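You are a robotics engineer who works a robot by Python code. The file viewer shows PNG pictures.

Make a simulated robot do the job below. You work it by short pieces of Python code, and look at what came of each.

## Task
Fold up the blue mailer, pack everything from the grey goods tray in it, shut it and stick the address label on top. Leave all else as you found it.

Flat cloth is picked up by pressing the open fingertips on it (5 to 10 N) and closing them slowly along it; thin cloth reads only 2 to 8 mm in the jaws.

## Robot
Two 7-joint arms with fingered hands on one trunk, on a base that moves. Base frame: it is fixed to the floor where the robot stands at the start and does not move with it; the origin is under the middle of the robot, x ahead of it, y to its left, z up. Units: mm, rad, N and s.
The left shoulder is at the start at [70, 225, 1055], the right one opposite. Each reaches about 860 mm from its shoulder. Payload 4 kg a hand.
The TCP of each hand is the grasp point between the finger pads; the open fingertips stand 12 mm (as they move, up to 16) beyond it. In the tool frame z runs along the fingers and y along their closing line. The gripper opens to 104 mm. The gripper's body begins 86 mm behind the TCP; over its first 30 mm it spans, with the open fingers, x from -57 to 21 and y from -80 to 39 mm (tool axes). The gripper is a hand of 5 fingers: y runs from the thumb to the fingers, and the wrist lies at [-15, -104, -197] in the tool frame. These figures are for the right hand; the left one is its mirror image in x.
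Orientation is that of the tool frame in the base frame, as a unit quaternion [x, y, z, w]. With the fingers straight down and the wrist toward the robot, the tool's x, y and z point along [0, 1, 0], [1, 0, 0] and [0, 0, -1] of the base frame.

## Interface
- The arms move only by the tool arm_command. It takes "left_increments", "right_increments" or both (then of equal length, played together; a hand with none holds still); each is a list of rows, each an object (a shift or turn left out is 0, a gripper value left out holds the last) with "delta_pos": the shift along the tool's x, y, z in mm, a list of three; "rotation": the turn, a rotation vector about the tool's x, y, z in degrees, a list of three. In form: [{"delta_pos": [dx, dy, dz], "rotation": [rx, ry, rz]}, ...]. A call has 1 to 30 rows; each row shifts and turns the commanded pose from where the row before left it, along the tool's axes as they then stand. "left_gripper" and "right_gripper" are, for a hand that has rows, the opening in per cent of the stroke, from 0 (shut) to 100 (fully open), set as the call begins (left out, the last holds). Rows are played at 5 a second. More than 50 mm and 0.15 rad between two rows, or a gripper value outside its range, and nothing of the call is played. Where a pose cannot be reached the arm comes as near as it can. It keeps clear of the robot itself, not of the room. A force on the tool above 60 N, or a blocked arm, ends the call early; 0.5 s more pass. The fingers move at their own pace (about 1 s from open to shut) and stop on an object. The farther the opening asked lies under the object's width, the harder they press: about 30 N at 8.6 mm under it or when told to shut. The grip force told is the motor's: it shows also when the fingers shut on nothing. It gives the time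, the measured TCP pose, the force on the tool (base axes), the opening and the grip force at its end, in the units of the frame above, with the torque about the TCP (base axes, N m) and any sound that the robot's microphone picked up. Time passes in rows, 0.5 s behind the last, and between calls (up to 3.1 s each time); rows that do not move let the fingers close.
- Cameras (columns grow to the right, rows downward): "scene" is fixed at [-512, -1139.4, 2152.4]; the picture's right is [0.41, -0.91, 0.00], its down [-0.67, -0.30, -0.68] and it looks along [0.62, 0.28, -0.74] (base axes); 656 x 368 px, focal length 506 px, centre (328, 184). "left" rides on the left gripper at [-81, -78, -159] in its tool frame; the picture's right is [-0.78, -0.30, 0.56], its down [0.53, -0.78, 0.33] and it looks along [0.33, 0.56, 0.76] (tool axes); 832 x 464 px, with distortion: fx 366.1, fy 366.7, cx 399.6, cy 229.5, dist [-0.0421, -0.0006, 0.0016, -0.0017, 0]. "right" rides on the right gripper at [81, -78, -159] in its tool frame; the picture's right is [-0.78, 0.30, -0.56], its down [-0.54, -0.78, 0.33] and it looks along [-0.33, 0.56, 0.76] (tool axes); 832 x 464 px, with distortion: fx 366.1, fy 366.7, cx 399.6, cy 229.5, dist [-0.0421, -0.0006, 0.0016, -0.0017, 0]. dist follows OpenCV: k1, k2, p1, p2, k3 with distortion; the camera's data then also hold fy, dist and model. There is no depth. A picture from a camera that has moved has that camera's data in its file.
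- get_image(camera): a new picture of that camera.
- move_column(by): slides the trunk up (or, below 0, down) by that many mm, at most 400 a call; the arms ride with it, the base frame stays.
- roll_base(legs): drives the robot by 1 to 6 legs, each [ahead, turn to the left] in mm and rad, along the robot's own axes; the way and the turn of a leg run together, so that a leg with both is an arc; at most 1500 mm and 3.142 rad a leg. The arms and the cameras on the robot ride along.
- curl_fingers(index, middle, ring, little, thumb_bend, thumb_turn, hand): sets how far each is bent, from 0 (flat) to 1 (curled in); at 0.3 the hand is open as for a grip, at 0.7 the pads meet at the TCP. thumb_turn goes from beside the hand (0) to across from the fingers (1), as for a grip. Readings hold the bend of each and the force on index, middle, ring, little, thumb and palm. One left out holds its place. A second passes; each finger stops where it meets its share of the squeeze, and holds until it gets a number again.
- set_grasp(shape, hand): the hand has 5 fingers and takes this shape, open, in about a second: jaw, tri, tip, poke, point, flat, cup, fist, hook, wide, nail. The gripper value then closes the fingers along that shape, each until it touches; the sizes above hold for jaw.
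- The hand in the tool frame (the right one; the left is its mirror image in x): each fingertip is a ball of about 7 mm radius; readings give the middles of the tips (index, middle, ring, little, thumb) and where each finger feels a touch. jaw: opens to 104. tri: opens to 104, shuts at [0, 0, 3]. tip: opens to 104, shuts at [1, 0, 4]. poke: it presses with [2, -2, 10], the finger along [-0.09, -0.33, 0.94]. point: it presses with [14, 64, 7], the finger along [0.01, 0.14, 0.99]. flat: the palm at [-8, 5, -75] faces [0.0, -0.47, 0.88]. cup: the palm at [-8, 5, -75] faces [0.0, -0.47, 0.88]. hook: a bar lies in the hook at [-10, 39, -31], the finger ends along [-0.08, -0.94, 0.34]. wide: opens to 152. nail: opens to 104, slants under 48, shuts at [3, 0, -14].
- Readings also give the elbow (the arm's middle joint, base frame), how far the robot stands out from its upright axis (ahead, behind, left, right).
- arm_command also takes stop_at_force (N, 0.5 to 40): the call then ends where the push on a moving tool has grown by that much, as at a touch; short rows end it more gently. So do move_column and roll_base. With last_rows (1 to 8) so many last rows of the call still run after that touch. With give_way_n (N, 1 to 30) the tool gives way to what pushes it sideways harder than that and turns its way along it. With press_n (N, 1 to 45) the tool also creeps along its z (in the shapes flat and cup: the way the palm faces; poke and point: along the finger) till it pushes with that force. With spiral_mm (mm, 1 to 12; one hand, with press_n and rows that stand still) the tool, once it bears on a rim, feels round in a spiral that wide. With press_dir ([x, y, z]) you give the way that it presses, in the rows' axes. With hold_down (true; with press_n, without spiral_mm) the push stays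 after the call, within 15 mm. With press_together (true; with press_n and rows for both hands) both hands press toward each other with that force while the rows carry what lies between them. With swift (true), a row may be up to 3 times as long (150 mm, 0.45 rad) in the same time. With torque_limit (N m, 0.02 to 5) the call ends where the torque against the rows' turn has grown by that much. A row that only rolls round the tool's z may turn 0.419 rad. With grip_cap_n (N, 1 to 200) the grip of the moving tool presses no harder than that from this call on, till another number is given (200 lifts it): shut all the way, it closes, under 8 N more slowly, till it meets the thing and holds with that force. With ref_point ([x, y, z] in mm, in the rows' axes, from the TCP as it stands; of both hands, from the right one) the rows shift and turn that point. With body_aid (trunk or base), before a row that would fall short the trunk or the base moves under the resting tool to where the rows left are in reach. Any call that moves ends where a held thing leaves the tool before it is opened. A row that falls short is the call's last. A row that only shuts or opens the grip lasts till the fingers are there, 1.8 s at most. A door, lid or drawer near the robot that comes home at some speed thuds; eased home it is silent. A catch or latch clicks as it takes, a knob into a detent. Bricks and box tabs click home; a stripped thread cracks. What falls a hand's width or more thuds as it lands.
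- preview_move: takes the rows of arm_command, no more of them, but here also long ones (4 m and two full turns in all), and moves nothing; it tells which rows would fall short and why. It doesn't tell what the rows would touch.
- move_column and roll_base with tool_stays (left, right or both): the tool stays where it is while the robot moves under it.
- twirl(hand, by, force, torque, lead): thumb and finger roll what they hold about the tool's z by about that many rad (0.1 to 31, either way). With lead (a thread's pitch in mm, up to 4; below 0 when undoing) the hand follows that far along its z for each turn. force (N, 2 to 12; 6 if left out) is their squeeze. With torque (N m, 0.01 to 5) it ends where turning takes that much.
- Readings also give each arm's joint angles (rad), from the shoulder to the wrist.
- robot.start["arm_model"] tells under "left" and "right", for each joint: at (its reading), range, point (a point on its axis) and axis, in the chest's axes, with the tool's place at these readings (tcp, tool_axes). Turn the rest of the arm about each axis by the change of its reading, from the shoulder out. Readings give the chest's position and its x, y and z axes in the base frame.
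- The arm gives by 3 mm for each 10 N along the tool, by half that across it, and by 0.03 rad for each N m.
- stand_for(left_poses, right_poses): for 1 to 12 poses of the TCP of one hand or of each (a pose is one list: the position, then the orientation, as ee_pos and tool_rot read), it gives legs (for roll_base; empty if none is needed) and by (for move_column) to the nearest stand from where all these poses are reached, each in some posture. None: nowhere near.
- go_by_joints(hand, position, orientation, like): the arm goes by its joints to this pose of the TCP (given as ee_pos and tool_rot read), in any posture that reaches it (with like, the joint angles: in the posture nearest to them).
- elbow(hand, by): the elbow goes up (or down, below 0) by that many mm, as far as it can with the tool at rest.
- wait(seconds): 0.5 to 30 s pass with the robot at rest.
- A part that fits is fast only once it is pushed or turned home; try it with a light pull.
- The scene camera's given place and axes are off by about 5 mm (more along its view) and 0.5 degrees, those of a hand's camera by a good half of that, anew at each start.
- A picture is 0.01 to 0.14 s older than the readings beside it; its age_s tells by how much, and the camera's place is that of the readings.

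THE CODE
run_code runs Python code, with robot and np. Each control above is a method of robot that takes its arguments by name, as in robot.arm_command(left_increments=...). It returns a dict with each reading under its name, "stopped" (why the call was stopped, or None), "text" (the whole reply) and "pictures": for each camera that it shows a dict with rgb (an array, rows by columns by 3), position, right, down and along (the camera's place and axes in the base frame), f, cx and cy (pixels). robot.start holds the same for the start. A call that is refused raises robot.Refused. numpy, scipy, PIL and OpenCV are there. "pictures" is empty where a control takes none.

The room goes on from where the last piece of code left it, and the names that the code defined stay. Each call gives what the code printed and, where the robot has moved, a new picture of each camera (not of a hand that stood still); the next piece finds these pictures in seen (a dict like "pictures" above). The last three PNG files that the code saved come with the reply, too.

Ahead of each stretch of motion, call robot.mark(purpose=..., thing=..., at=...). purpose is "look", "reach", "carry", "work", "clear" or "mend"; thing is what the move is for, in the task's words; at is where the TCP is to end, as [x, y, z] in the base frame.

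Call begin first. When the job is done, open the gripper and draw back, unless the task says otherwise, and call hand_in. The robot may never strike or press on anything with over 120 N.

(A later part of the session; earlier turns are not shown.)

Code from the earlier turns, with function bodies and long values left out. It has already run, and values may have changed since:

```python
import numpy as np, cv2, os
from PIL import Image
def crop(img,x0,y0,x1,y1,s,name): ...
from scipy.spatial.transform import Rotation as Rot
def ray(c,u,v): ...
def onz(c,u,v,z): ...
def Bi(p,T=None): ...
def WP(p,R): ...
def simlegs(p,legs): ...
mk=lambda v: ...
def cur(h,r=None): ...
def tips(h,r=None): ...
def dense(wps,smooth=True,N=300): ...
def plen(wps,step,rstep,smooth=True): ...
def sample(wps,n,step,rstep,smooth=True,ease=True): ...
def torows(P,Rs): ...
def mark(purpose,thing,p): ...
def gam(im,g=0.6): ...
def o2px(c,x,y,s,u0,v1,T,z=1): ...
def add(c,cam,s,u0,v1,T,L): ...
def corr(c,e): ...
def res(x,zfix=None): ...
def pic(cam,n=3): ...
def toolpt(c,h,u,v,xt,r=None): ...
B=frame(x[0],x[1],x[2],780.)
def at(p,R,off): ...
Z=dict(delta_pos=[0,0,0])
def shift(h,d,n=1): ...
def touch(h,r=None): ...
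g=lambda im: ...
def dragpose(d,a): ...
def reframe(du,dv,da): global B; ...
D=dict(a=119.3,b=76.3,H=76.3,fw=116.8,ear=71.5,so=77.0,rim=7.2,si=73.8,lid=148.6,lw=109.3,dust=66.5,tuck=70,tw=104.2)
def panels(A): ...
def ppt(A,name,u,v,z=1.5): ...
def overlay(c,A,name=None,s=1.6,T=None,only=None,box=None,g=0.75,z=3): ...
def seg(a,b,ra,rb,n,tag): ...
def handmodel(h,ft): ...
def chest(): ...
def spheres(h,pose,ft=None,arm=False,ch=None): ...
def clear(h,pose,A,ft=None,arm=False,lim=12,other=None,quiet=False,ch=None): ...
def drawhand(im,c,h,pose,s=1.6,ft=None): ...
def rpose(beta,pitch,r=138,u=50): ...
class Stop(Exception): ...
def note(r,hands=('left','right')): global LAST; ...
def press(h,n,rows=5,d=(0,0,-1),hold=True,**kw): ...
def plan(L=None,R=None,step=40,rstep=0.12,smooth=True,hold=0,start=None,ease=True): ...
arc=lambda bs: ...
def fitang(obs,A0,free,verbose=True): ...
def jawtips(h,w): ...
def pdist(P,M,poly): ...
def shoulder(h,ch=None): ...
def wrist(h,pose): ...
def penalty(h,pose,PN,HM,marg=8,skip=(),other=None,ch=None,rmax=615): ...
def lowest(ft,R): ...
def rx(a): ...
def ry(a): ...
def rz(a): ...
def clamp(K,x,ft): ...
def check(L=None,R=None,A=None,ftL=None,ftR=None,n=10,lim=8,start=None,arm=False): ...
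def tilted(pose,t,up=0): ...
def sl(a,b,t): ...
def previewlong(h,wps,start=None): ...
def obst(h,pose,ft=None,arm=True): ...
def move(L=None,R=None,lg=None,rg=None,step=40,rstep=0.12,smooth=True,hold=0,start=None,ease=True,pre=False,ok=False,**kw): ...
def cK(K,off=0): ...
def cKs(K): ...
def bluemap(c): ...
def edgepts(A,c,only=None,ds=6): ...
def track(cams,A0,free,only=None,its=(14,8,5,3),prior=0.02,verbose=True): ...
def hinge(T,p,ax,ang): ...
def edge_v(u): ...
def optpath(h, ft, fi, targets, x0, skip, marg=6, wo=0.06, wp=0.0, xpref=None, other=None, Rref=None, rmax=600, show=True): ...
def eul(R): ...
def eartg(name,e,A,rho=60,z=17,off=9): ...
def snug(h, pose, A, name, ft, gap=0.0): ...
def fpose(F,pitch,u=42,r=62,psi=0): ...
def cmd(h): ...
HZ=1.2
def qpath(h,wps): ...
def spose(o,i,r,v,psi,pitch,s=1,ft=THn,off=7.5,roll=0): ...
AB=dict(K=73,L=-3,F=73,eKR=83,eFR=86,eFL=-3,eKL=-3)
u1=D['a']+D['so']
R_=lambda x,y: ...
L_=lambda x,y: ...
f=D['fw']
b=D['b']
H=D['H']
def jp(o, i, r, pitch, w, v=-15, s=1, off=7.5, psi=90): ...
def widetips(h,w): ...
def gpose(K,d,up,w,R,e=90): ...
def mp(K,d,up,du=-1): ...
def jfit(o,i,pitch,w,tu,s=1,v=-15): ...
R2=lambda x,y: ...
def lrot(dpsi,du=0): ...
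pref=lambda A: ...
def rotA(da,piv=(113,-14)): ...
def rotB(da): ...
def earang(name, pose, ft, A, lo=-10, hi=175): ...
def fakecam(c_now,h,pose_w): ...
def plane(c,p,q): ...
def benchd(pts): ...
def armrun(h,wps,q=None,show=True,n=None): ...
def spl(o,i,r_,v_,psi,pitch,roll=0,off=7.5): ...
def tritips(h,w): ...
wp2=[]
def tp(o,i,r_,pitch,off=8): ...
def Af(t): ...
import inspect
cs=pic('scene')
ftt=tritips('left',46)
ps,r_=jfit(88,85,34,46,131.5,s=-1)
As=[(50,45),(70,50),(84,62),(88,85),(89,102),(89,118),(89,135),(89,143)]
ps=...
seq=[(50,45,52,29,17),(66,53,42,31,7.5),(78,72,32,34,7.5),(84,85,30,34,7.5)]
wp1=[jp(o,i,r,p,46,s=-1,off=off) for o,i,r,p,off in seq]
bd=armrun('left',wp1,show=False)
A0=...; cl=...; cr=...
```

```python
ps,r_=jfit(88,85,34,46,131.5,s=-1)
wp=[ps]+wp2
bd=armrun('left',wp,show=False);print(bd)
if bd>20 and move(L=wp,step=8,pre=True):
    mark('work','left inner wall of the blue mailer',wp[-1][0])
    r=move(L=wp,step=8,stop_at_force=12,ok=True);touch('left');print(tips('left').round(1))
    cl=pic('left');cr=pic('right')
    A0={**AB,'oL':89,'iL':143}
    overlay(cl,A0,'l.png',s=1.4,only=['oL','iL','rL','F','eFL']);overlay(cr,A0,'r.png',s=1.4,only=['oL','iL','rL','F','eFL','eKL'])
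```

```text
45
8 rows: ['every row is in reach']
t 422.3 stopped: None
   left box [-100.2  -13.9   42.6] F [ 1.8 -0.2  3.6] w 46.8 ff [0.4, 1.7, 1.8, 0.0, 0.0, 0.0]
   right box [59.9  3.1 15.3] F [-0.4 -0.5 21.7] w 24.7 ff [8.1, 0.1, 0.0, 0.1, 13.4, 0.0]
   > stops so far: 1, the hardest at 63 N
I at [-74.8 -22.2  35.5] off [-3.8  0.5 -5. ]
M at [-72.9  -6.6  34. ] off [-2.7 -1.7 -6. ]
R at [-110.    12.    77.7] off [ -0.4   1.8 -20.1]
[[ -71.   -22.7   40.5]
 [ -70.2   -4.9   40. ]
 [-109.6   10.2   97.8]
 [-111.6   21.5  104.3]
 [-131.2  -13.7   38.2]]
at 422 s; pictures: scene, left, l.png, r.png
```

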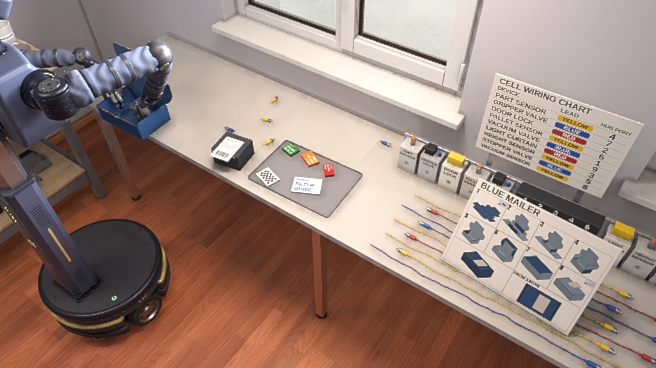

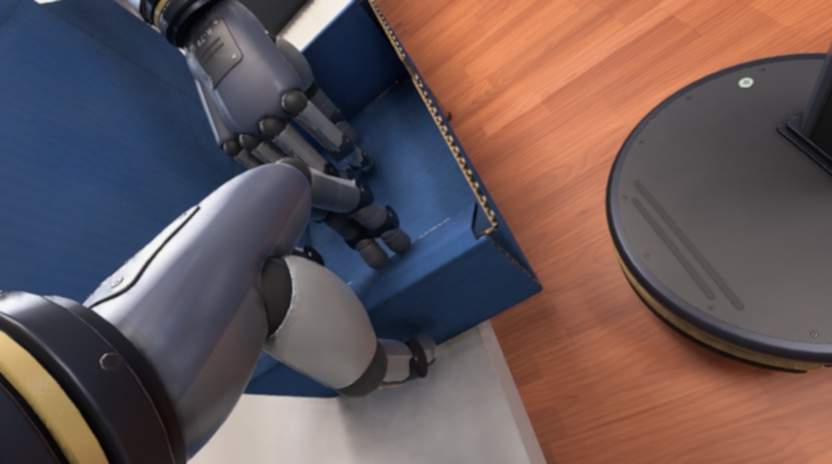

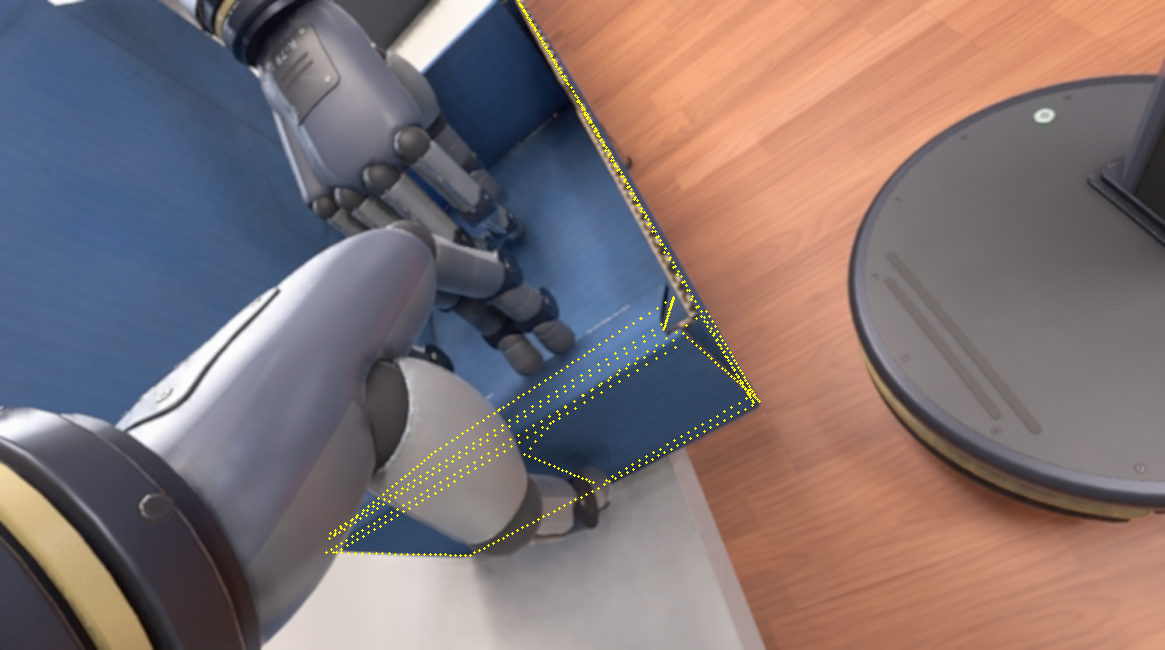

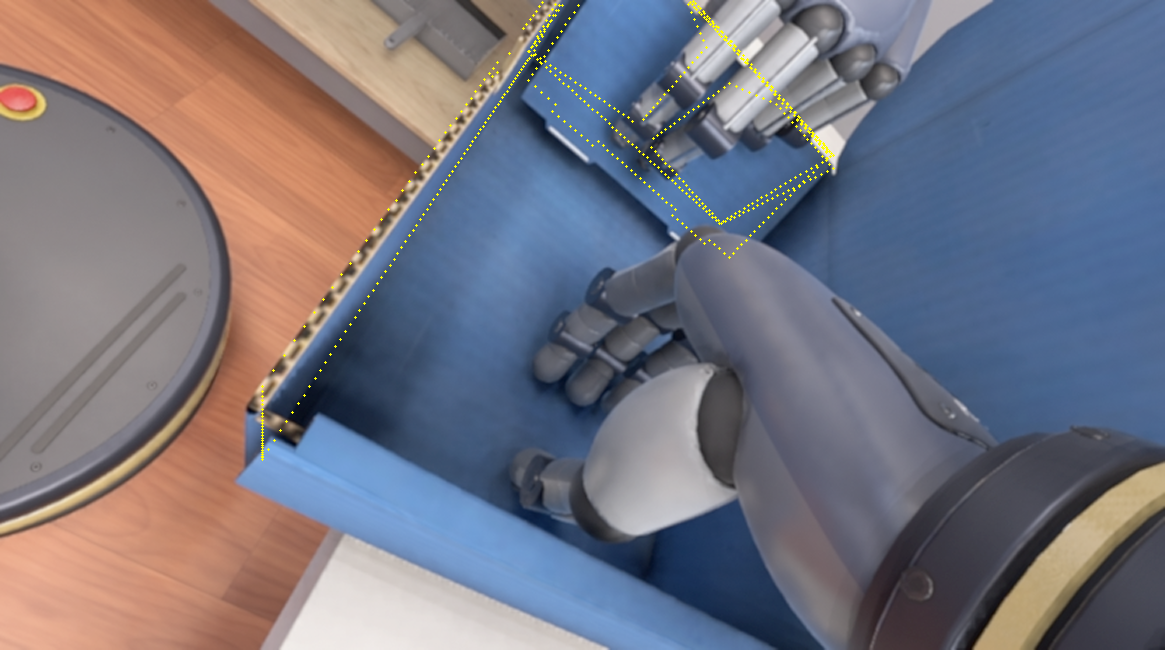

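```python
p,R=cur('left')
rows=shift('left',(-17,0,4.5),14)+[Z]*3
mark('work','left inner wall of the blue mailer',p+[-17,0,4.5])
r=note(robot.arm_command(left_increments=rows,left_gripper=0,grip_cap_n=7,stop_at_force=18));touch('left');print(tips('left').round(1))
cl=pic('left');cr=pic('right')
A0={**AB,'oL':90,'iL':180}
overlay(cl,A0,'l.png',s=3,only=['oL','iL','rL','F'],box=(250,130,600,420));overlay(cr,A0,'r.png',s=3.5,only=['oL','iL','rL','F'],box=(340,0,640,220))
```

```text
t 425.9 stopped: None
   left box [-114.8  -14.2   46.7] F [ 5.5  1.5 -2.6] w 23.3 ff [3.5, 2.8, 0.1, 0.0, 2.0, 0.1]
   right box [60.   3.  15.4] F [ 0.8 -0.9 21.1] w 25.5 ff [10.8, 0.1, 0.0, 0.1, 9.8, 0.0]
   > stops so far: 1, the hardest at 63 N
I at [-100.2  -22.2   42.5] off [-4.2 -0.7 -0.5]
M at [-100.3   -4.2   42.1] off [-5.3  1.3 -1.7]
T at [-121.2  -14.3   44.3] off [ 6.6 -0.1  0.1]
[[ -96.   -21.5   43. ]
 [ -95.    -5.5   43.9]
 [-122.1   10.4  111. ]
 [-123.5   22.3  116.7]
 [-127.8  -14.2   44.3]]
at 426 s; pictures: scene, left, l.png, r.png
```

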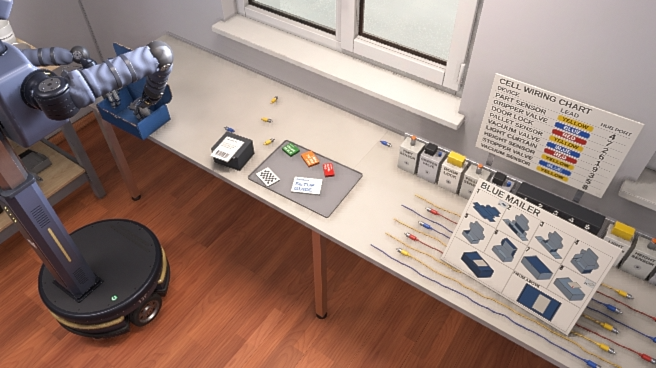

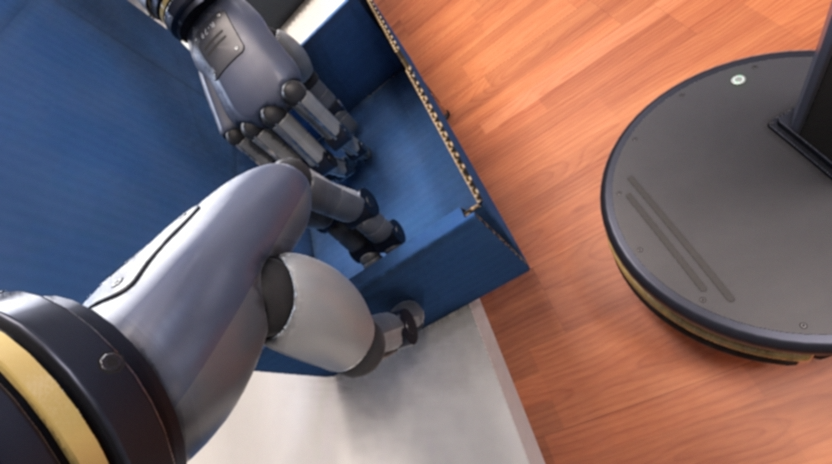

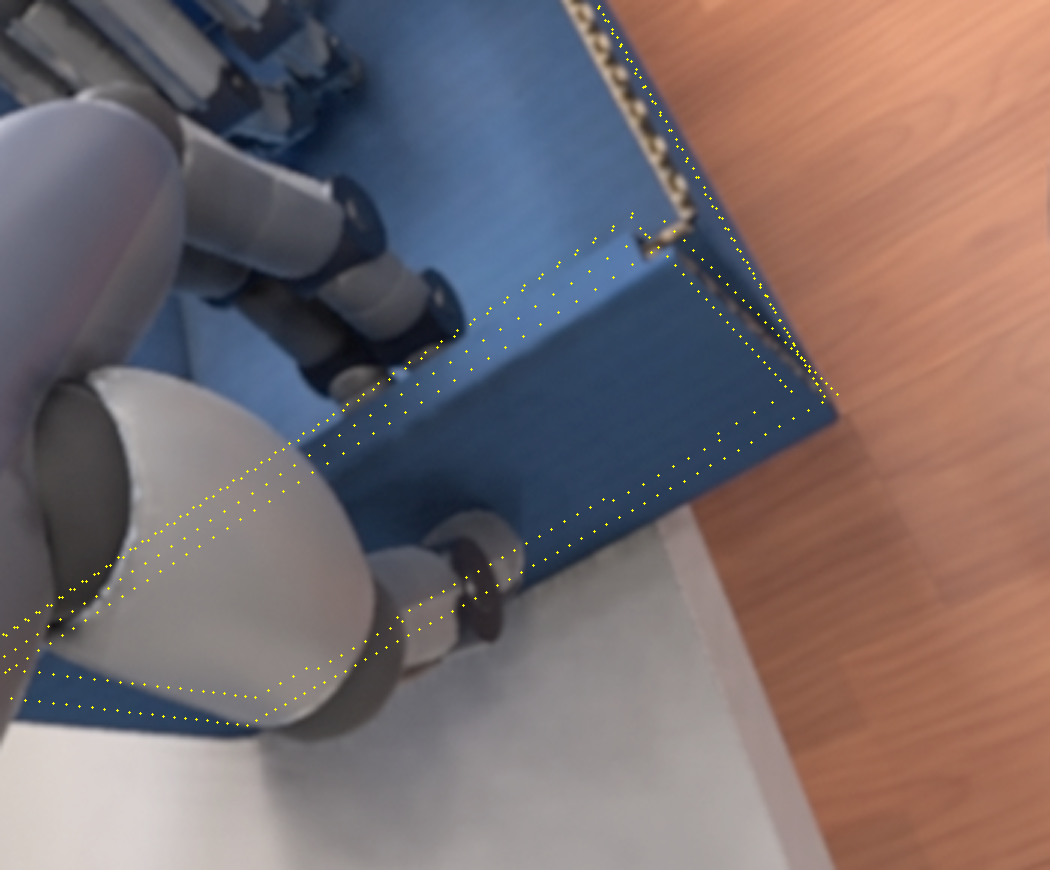

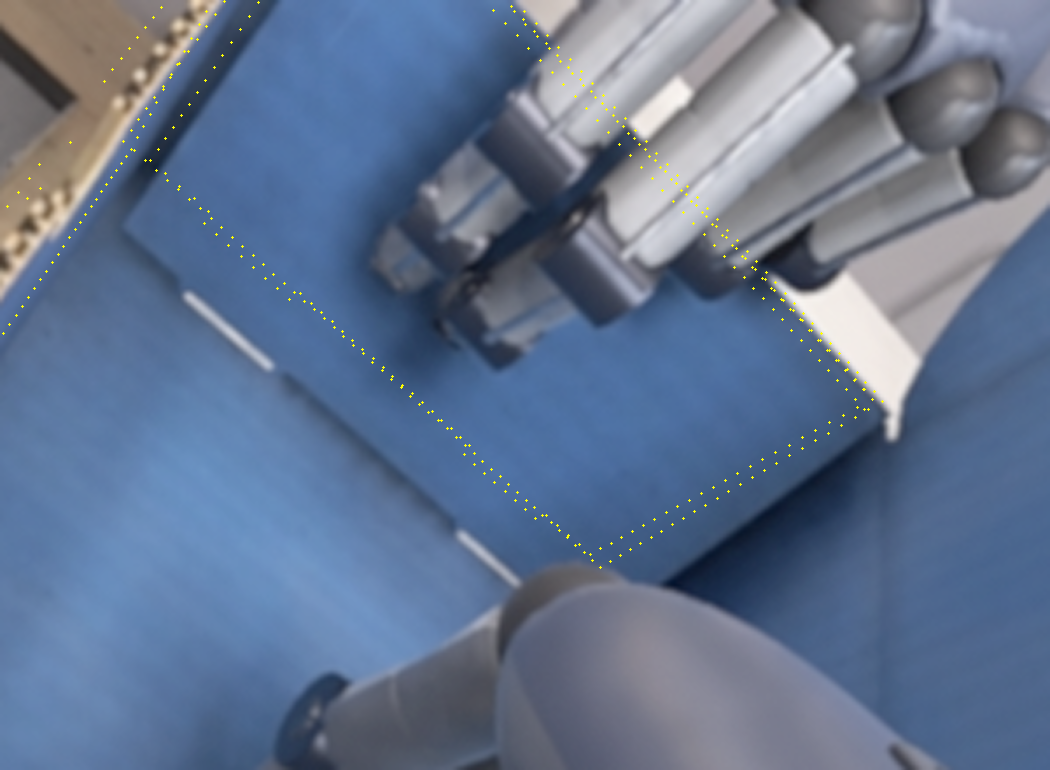

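```python
r=note(robot.arm_command(left_increments=[Z]*5,left_gripper=0,grip_cap_n=10));touch('left');print(tips('left').round(1))
cl=pic('left');cr=pic('right')
overlay(cl,A0,'l.png',s=3,only=['oL','iL','rL','F'],box=(250,130,600,420));overlay(cr,A0,'r.png',s=3.5,only=['oL','iL','rL','F'],box=(340,0,640,220))
```

```text
t 427.0 stopped: None
   left box [-114.6  -14.3   47.1] F [ 5.1  1.6 -1.8] w 20.7 ff [4.7, 4.6, 0.0, 0.1, 4.5, 0.1]
   right box [59.5  3.  15. ] F [ 0.  -0.7 19.8] w 27.8 ff [12.4, 0.1, 0.0, 0.0, 7.6, 0.0]
   > stops so far: 1, the hardest at 63 N
I at [-100.8  -23.1   41.4] off [-4.2 -1.1 -1.7]
M at [-101.4   -4.6   42.8] off [-6.6  1.  -1.5]
T at [-122.   -13.6   44.7] off [5.2 0.7 0. ]
[[ -96.6  -22.    43.1]
 [ -94.8   -5.6   44.3]
 [-122.    10.3  111.4]
 [-123.4   22.2  117.1]
 [-127.2  -14.3   44.6]]
at 427 s; pictures: scene, l.png, r.png
```

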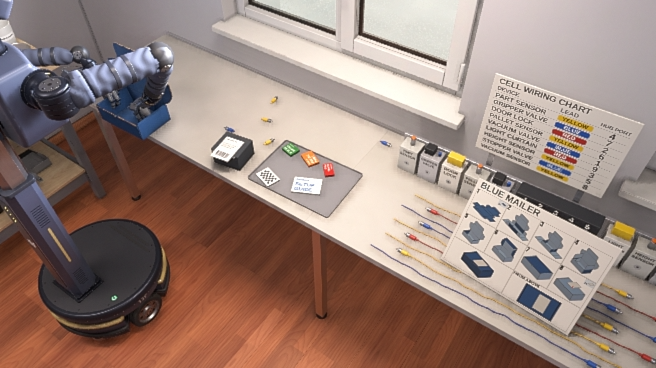

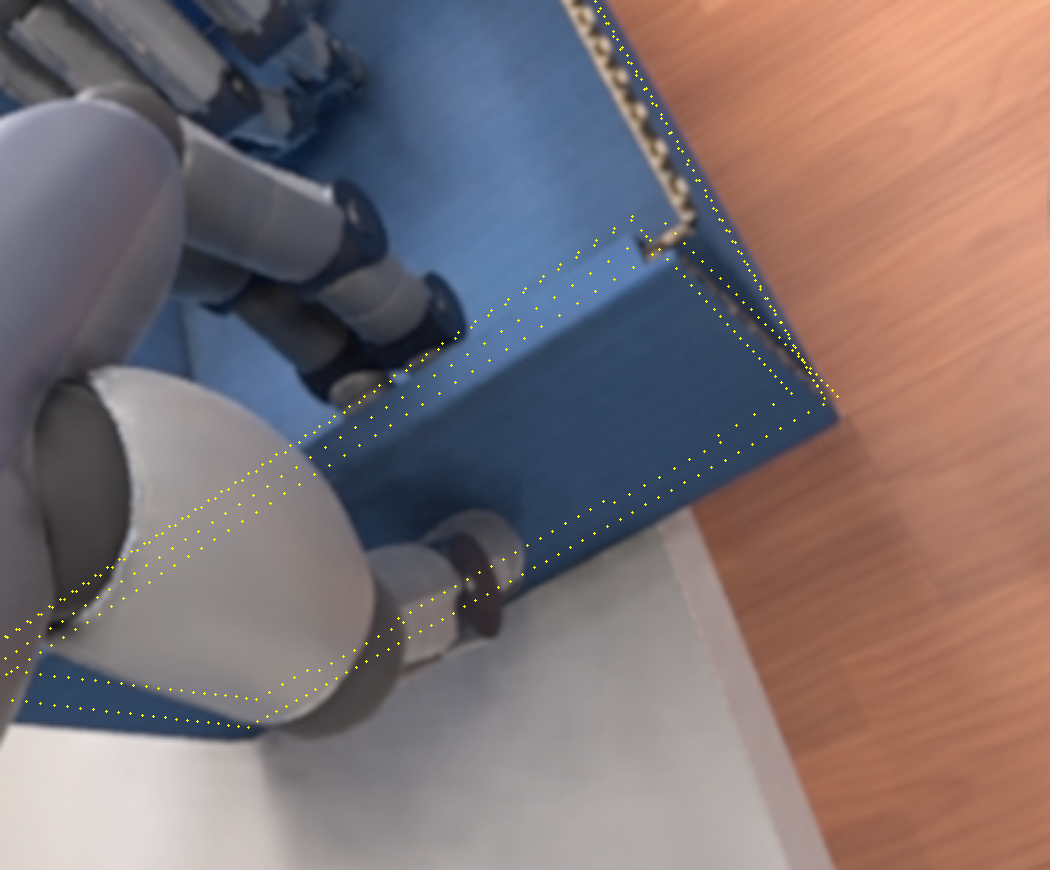

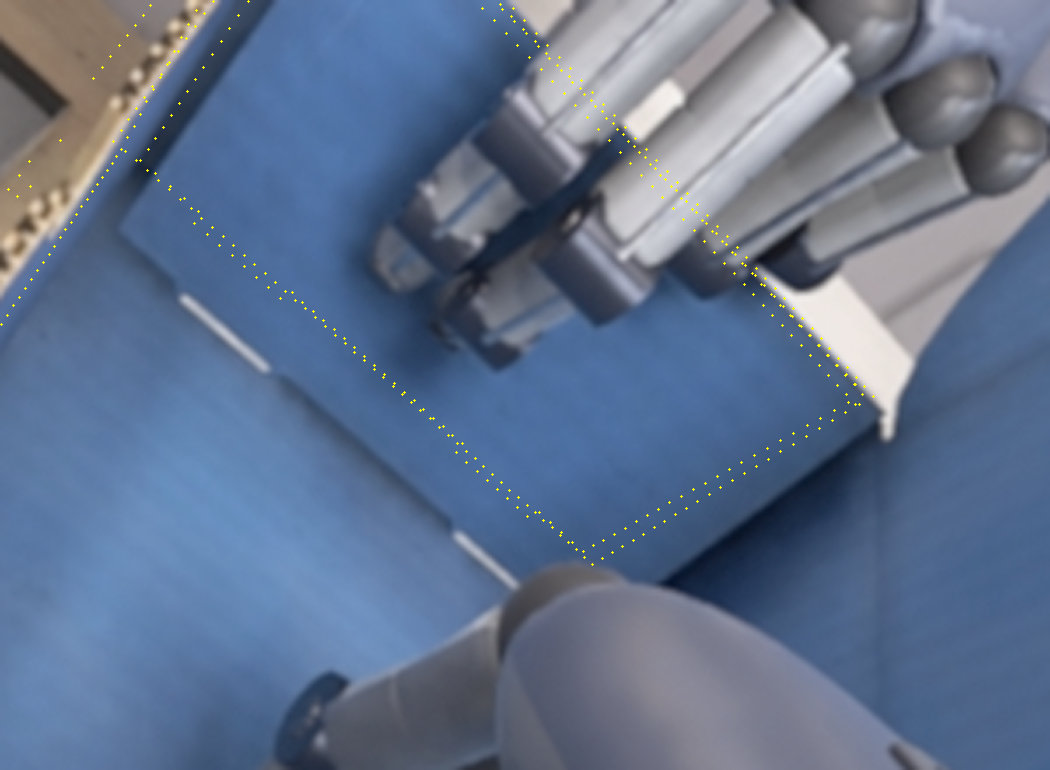

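```python
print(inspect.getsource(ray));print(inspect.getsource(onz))
def onplane(c,px,py,ax,val):
    o=Bi(c['position']);d=ray(c,px,py)@B[:3,:3]
    return o+d*(val-o[ax])/d[ax]
def cp(x,y,x0=340,y0=0,s=3.5): return ((x+.5)/s-.5+x0,(y+.5)/s-.5+y0)
print('corner',onplane(cr,*cp(120,232),1,-70).round(1), onplane(cr,*cp(120,232),2,6).round(1))
print('tab1a',onplane(cr,*cp(181,299),1,-53).round(1), onplane(cr,*cp(181,299),2,3).round(1))
print('tab1b',onplane(cr,*cp(267,373),1,-28).round(1), onplane(cr,*cp(267,373),2,3).round(1))
print('tab2a',onplane(cr,*cp(454,538),1,28).round(1), onplane(cr,*cp(454,538),2,3).round(1))
crop(gam(cr['rgb'],0.7),340,0,560,190,5.5,'r.png')
crop(gam(cl['rgb'],0.7),420,160,560,300,7,'l.png')
print(Bi(cr['position']),Bi(cl['position']))
```

```text
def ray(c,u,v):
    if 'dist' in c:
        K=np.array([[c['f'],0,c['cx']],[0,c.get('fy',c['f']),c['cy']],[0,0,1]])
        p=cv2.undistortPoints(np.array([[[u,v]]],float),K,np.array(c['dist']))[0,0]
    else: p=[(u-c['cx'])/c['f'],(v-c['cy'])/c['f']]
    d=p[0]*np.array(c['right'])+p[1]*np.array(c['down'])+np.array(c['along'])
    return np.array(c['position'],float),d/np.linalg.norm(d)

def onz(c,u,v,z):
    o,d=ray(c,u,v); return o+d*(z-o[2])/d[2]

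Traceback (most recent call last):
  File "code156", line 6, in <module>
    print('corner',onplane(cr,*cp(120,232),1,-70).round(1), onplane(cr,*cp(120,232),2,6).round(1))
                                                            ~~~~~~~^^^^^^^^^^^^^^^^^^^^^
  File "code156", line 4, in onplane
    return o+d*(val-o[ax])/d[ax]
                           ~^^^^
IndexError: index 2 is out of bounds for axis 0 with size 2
at 427 s; pictures: none, as the robot has not moved
```

```python
def onplane(c,px,py,ax,val):
    o,d=ray(c,px,py);o=Bi(o);d=d@B[:3,:3]
    return o+d*(val-o[ax])/d[ax]
print('corner',onplane(cr,*cp(120,232),1,-70).round(1), onplane(cr,*cp(120,232),2,6).round(1))
print('tab1a',onplane(cr,*cp(181,299),1,-53).round(1), onplane(cr,*cp(181,299),2,3).round(1))
print('tab1b',onplane(cr,*cp(267,373),1,-28).round(1), onplane(cr,*cp(267,373),2,3).round(1))
print('tab2a',onplane(cr,*cp(454,538),1,28).round(1), onplane(cr,*cp(454,538),2,3).round(1))
crop(gam(cr['rgb'],0.7),340,0,560,190,5.5,'r.png')
crop(gam(cl['rgb'],0.7),420,160,560,300,7,'l.png')
print(Bi(cr['position']),Bi(cl['position']))
```

```text
corner [ -2.8 -70.   68. ] [-87.7 -65.6   6. ]
tab1a [-47.5 -53.   33. ] [-87.8 -47.8   3. ]
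tab1b [-70.5 -28.   15.7] [-87.5 -24.    3. ]
tab2a [-75.8  28.   10.6] [-85.9  32.9   3. ]
[140.37776399 -77.35479138 172.72752036] [-203.34330122  -97.94575921  199.41578747]
at 427 s; pictures: r.png, l.png
```

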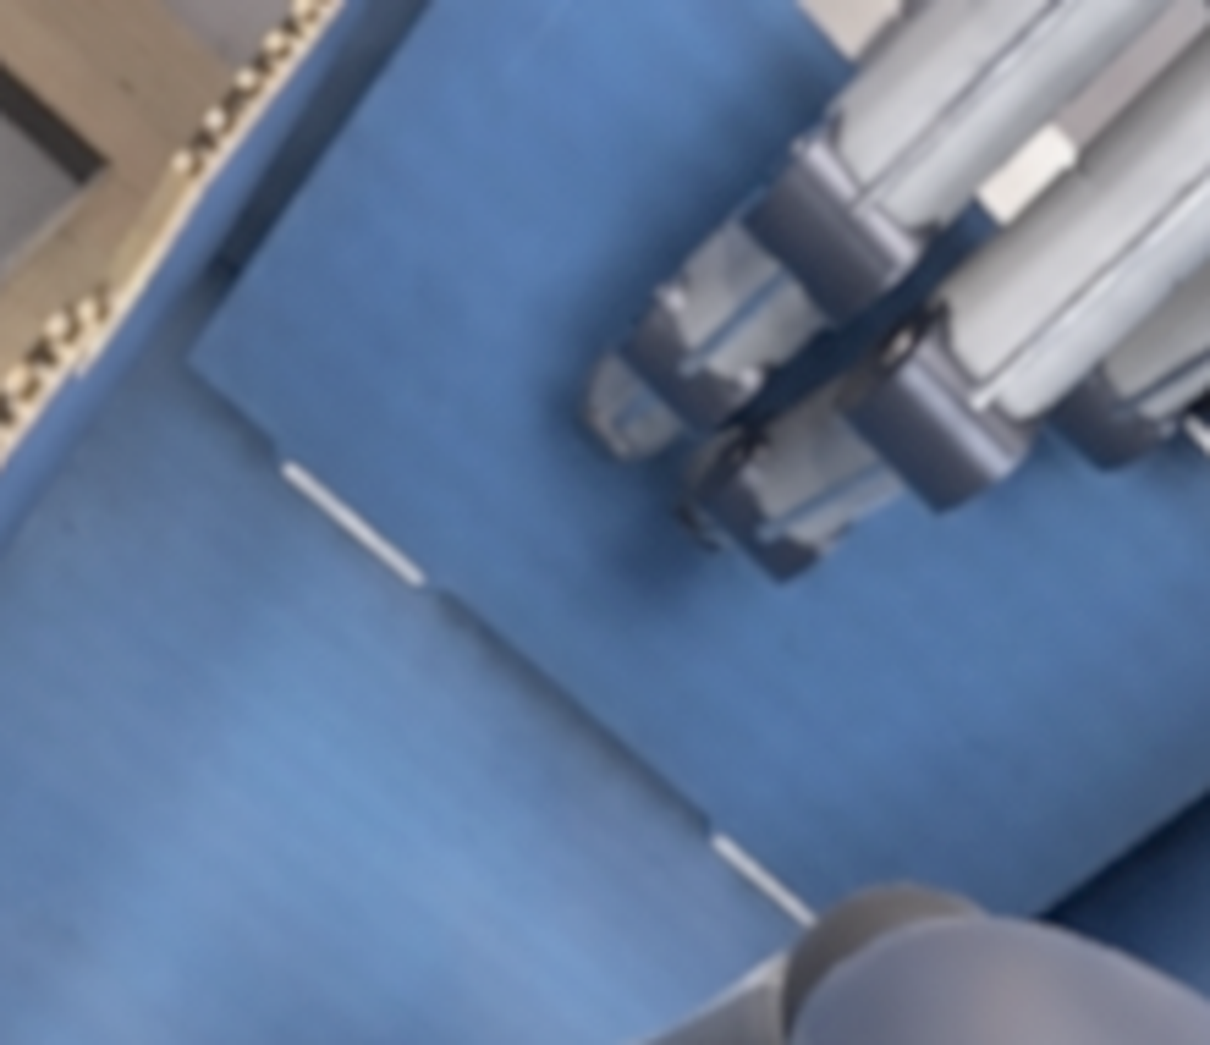

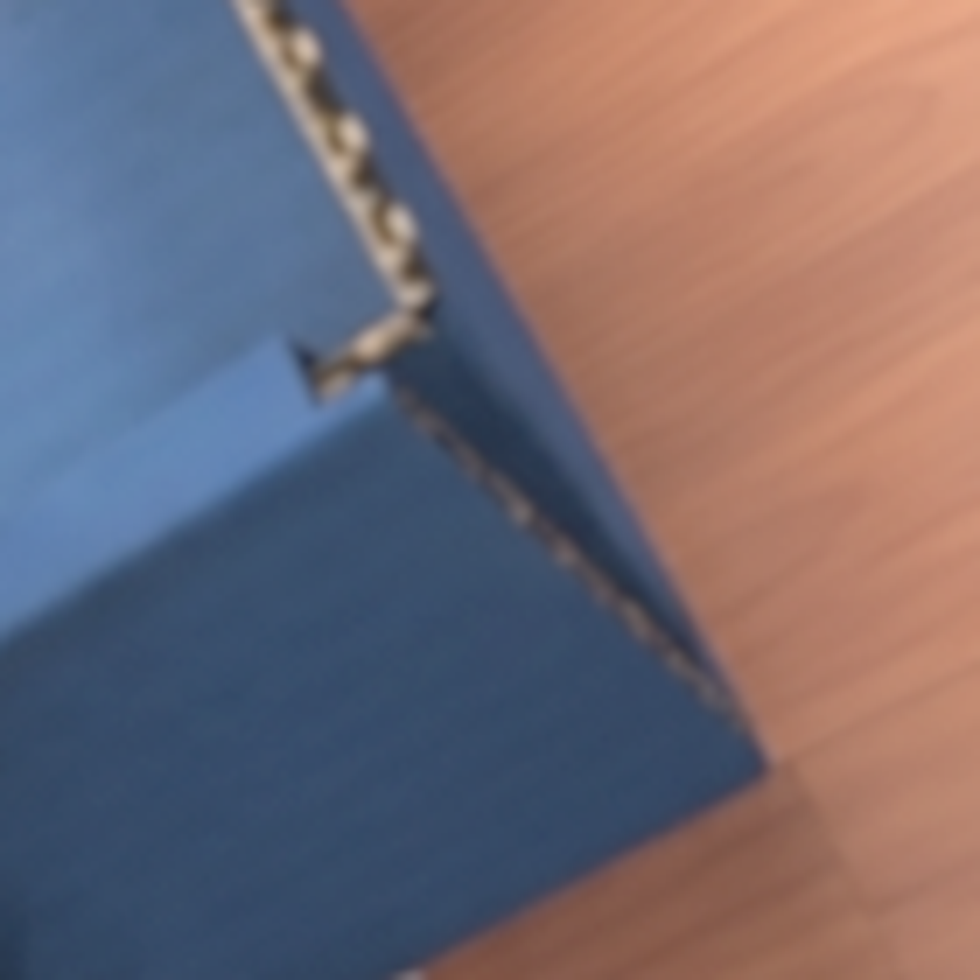

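```python
r=note(robot.arm_command(left_increments=shift('left',(0,0,2),4)+[Z]*3,left_gripper=0,grip_cap_n=17));touch('left');print(tips('left').round(1))
cl=pic('left');cr=pic('right')
overlay(cl,A0,'l.png',s=3,only=['oL','iL','rL','F'],box=(250,130,600,420));overlay(cr,A0,'r.png',s=3.5,only=['oL','iL','rL','F'],box=(340,0,640,220))
```

```text
t 428.9 stopped: None
   left box [-116.8  -14.7   47. ] F [ 3.1  0.4 -2.4] w 18.1 ff [7.9, 6.8, 0.0, 0.0, 12.4, 0.0]
   right box [60.3  3.8 15.2] F [-2.3 -0.7 18.4] w 26.2 ff [6.7, 0.0, 0.0, 0.0, 11.8, 0.0]
   > stops so far: 1, the hardest at 63 N
I at [-103.6  -23.6   42.8] off [-4.4 -0.  -1.1]
M at [-103.9   -6.2   42.8] off [-4.6 -0.8 -1.2]
T at [-124.   -14.7   44.9] off [ 5.2 -0.1  0.1]
[[ -99.3  -23.6   43.9]
 [ -99.3   -5.4   44. ]
 [-124.2    9.9  111.3]
 [-125.6   21.7  117. ]
 [-129.2  -14.7   44.8]]
at 429 s; pictures: scene, l.png, r.png
```

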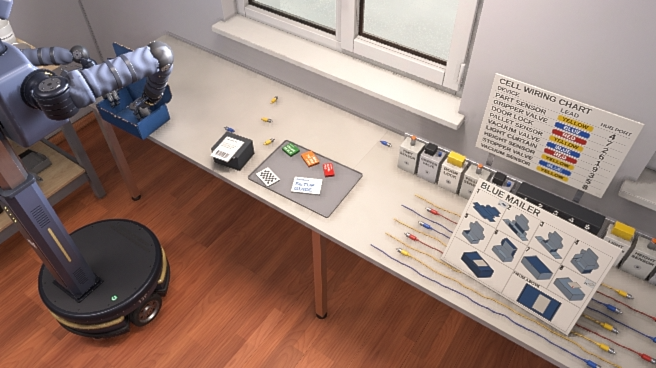

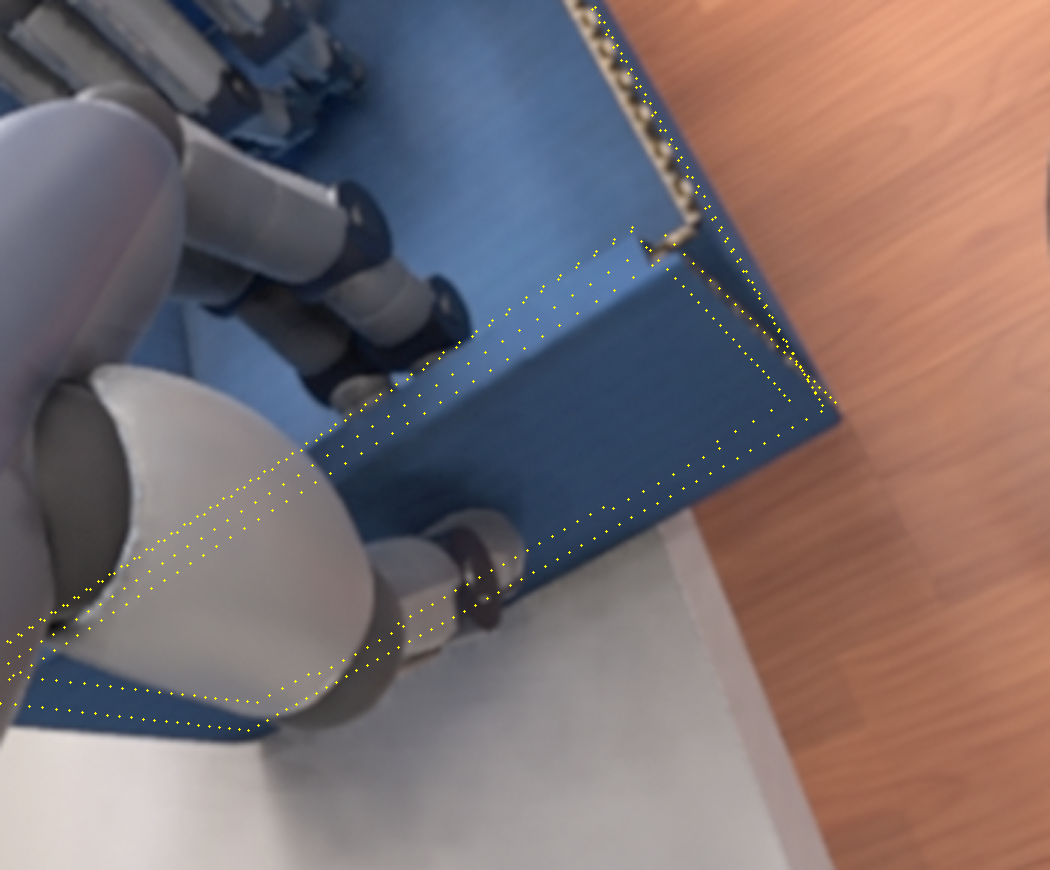

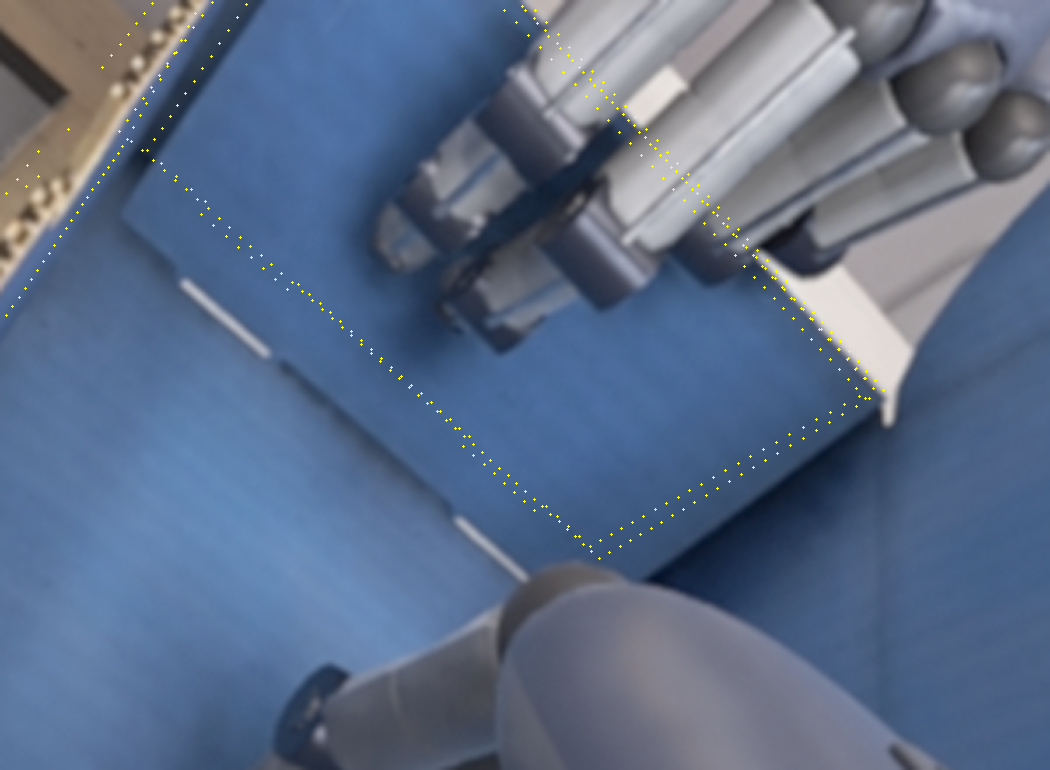

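```python
cl=pic('left',6);cr=pic('right',6)
crop(gam(cl['rgb'],0.7),430,170,560,300,8,'l.png')
crop(gam(cr['rgb'],0.7),470,0,640,160,6,'r.png')
```

```text
at 429 s; pictures: l.png, r.png
```

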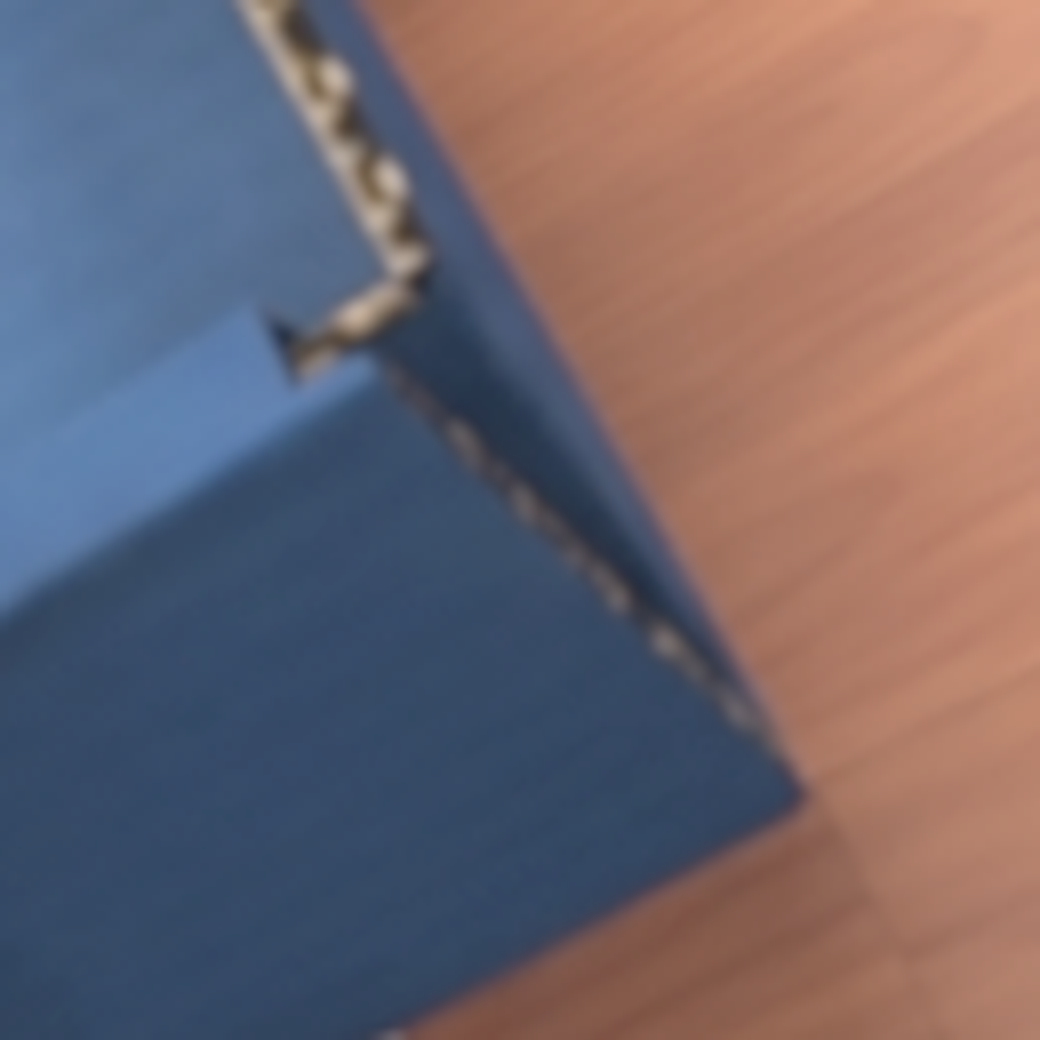

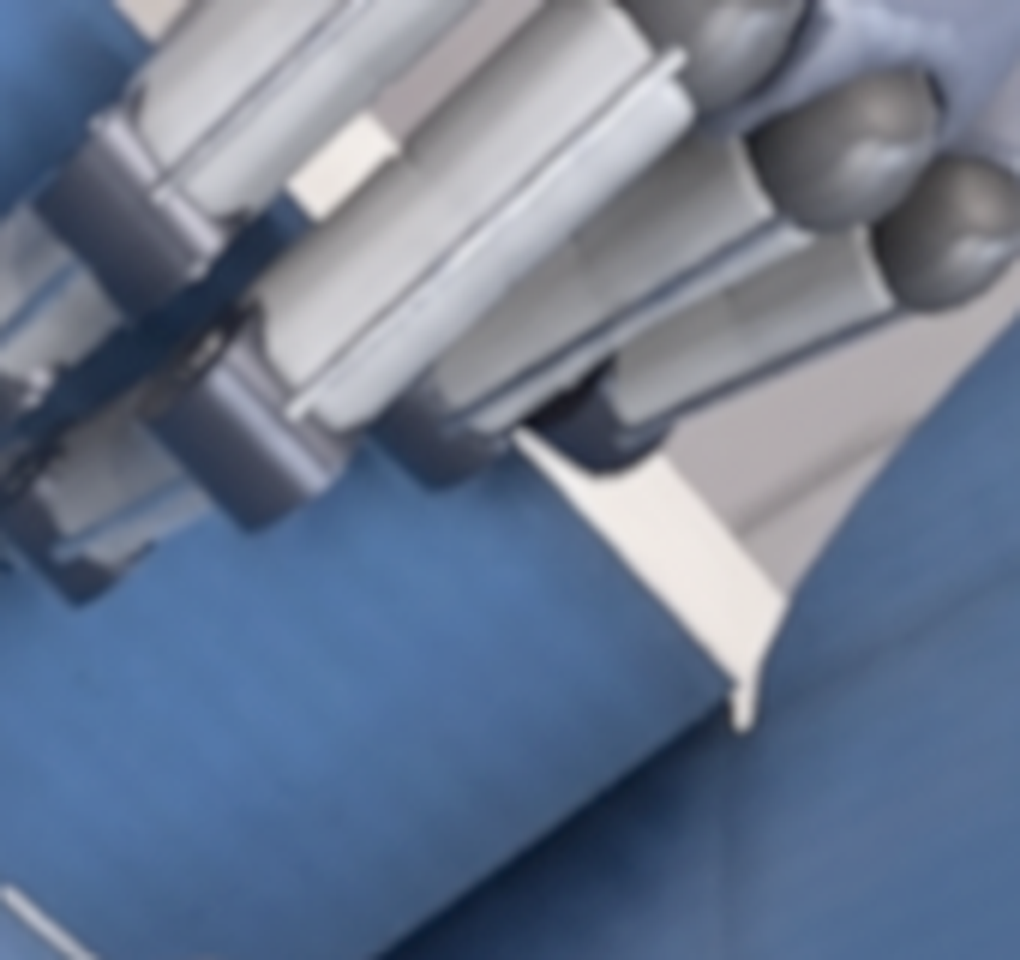

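```python
q=lambda x,y:cp(x,y,430,170,8)
obs=[(cl,('oL',-D['a'],-b-.5,0),q(807,797)),(cl,('oL',-u1,-b-.5,0),q(388,368)),(cl,('F',-f,-b-H,0),q(432,262)),(cl,('F',-f,-b-H,3),q(388,262))]
A1=fitang(obs,{**A0,'du':0,'dv':0,'iL':162},['du','dv','oL','F'])
for z in (76,78,80,82): print(z,onplane(cl,*q(250,305),2,z).round(1),onplane(cl,*q(295,385),2,z).round(1),onplane(cl,*q(372,348),2,z).round(1))
q2=lambda x,y:cp(x,y,470,0,6)
for u in (-112,-115,-118):print(u,onplane(cr,*q2(736,686),0,u).round(1),onplane(cr,*q2(520,440),0,u).round(1),onplane(cr,*q2(745,730),0,u).round(1))
print(HZ)
```

```text
{'du': -0.4, 'dv': -0.5, 'oL': 89.0, 'F': 86.5} res [ 1.4 -0.8 -1.   0.6  0.5 -2.  -0.5  2. ]
76 [-113.   -72.6   76. ] [-118.7  -72.8   76. ] [-119.4  -77.2   76. ]
78 [-114.4  -73.    78. ] [-120.1  -73.2   78. ] [-120.7  -77.6   78. ]
80 [-115.8  -73.5   80. ] [-121.4  -73.7   80. ] [-122.1  -77.9   80. ]
82 [-117.3  -73.9   82. ] [-122.8  -74.1   82. ] [-123.4  -78.3   82. ]
-112 [-112.    75.8   78.9] [-112.    32.7   79.5] [-112.    81.9   76.3]
-115 [-115.    77.6   77.8] [-115.    34.    78.4] [-115.    83.8   75.1]
-118 [-118.    79.4   76.7] [-118.    35.3   77.3] [-118.    85.7   74. ]
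1.2
at 429 s; pictures: none, as the robot has not moved
```

```python
rows=[dict(rotation=[-1.2,0,0])]*6+[Z]*2
p,R=cur('left');print(eul(R),eul(R@Rot.from_rotvec(np.radians([-7.2,0,0])).as_matrix()))
r=note(robot.arm_command(left_increments=rows,left_gripper=0,grip_cap_n=26));touch('left');print(tips('left').round(1))
cl=pic('left');cr=pic('right')
overlay(cl,A0,'l.png',s=3,only=['oL','iL','rL','F'],box=(250,130,600,420));overlay(cr,A0,'r.png',s=3.5,only=['oL','iL','rL','F'],box=(340,0,640,220))
```

```text
[-90.   3.   0.] [-90.  10.   0.]
t 430.9 stopped: None
   left box [-117.9  -14.3   48.5] F [ 1.4 -1.4 -1. ] w 11.2 ff [8.1, 6.3, 10.7, 0.0, 20.5, 0.0]
   right box [59.3  2.6 15. ] F [-2.8  0.7 21.3] w 23.5 ff [14.6, 0.1, 0.0, 0.1, 6.1, 0.1]
   > stops so far: 1, the hardest at 63 N
I at [-110.4  -22.3   46.9] off [-3.9 -0.1 -0.1]
M at [-109.9   -5.1   46.4] off [-3.6 -0.8 -1.6]
R at [-116.6   12.8   84.9] off [ 14.6   2.4 -27.5]
T at [-123.2  -14.2   45.2] off [4.7 0.9 0.2]
[[-106.5  -22.2   47. ]
 [-106.3   -4.3   48. ]
 [-131.2   10.5  112.5]
 [-134.6   22.   117.1]
 [-127.9  -15.1   45.1]]
at 431 s; pictures: scene, left, l.png, r.png
```

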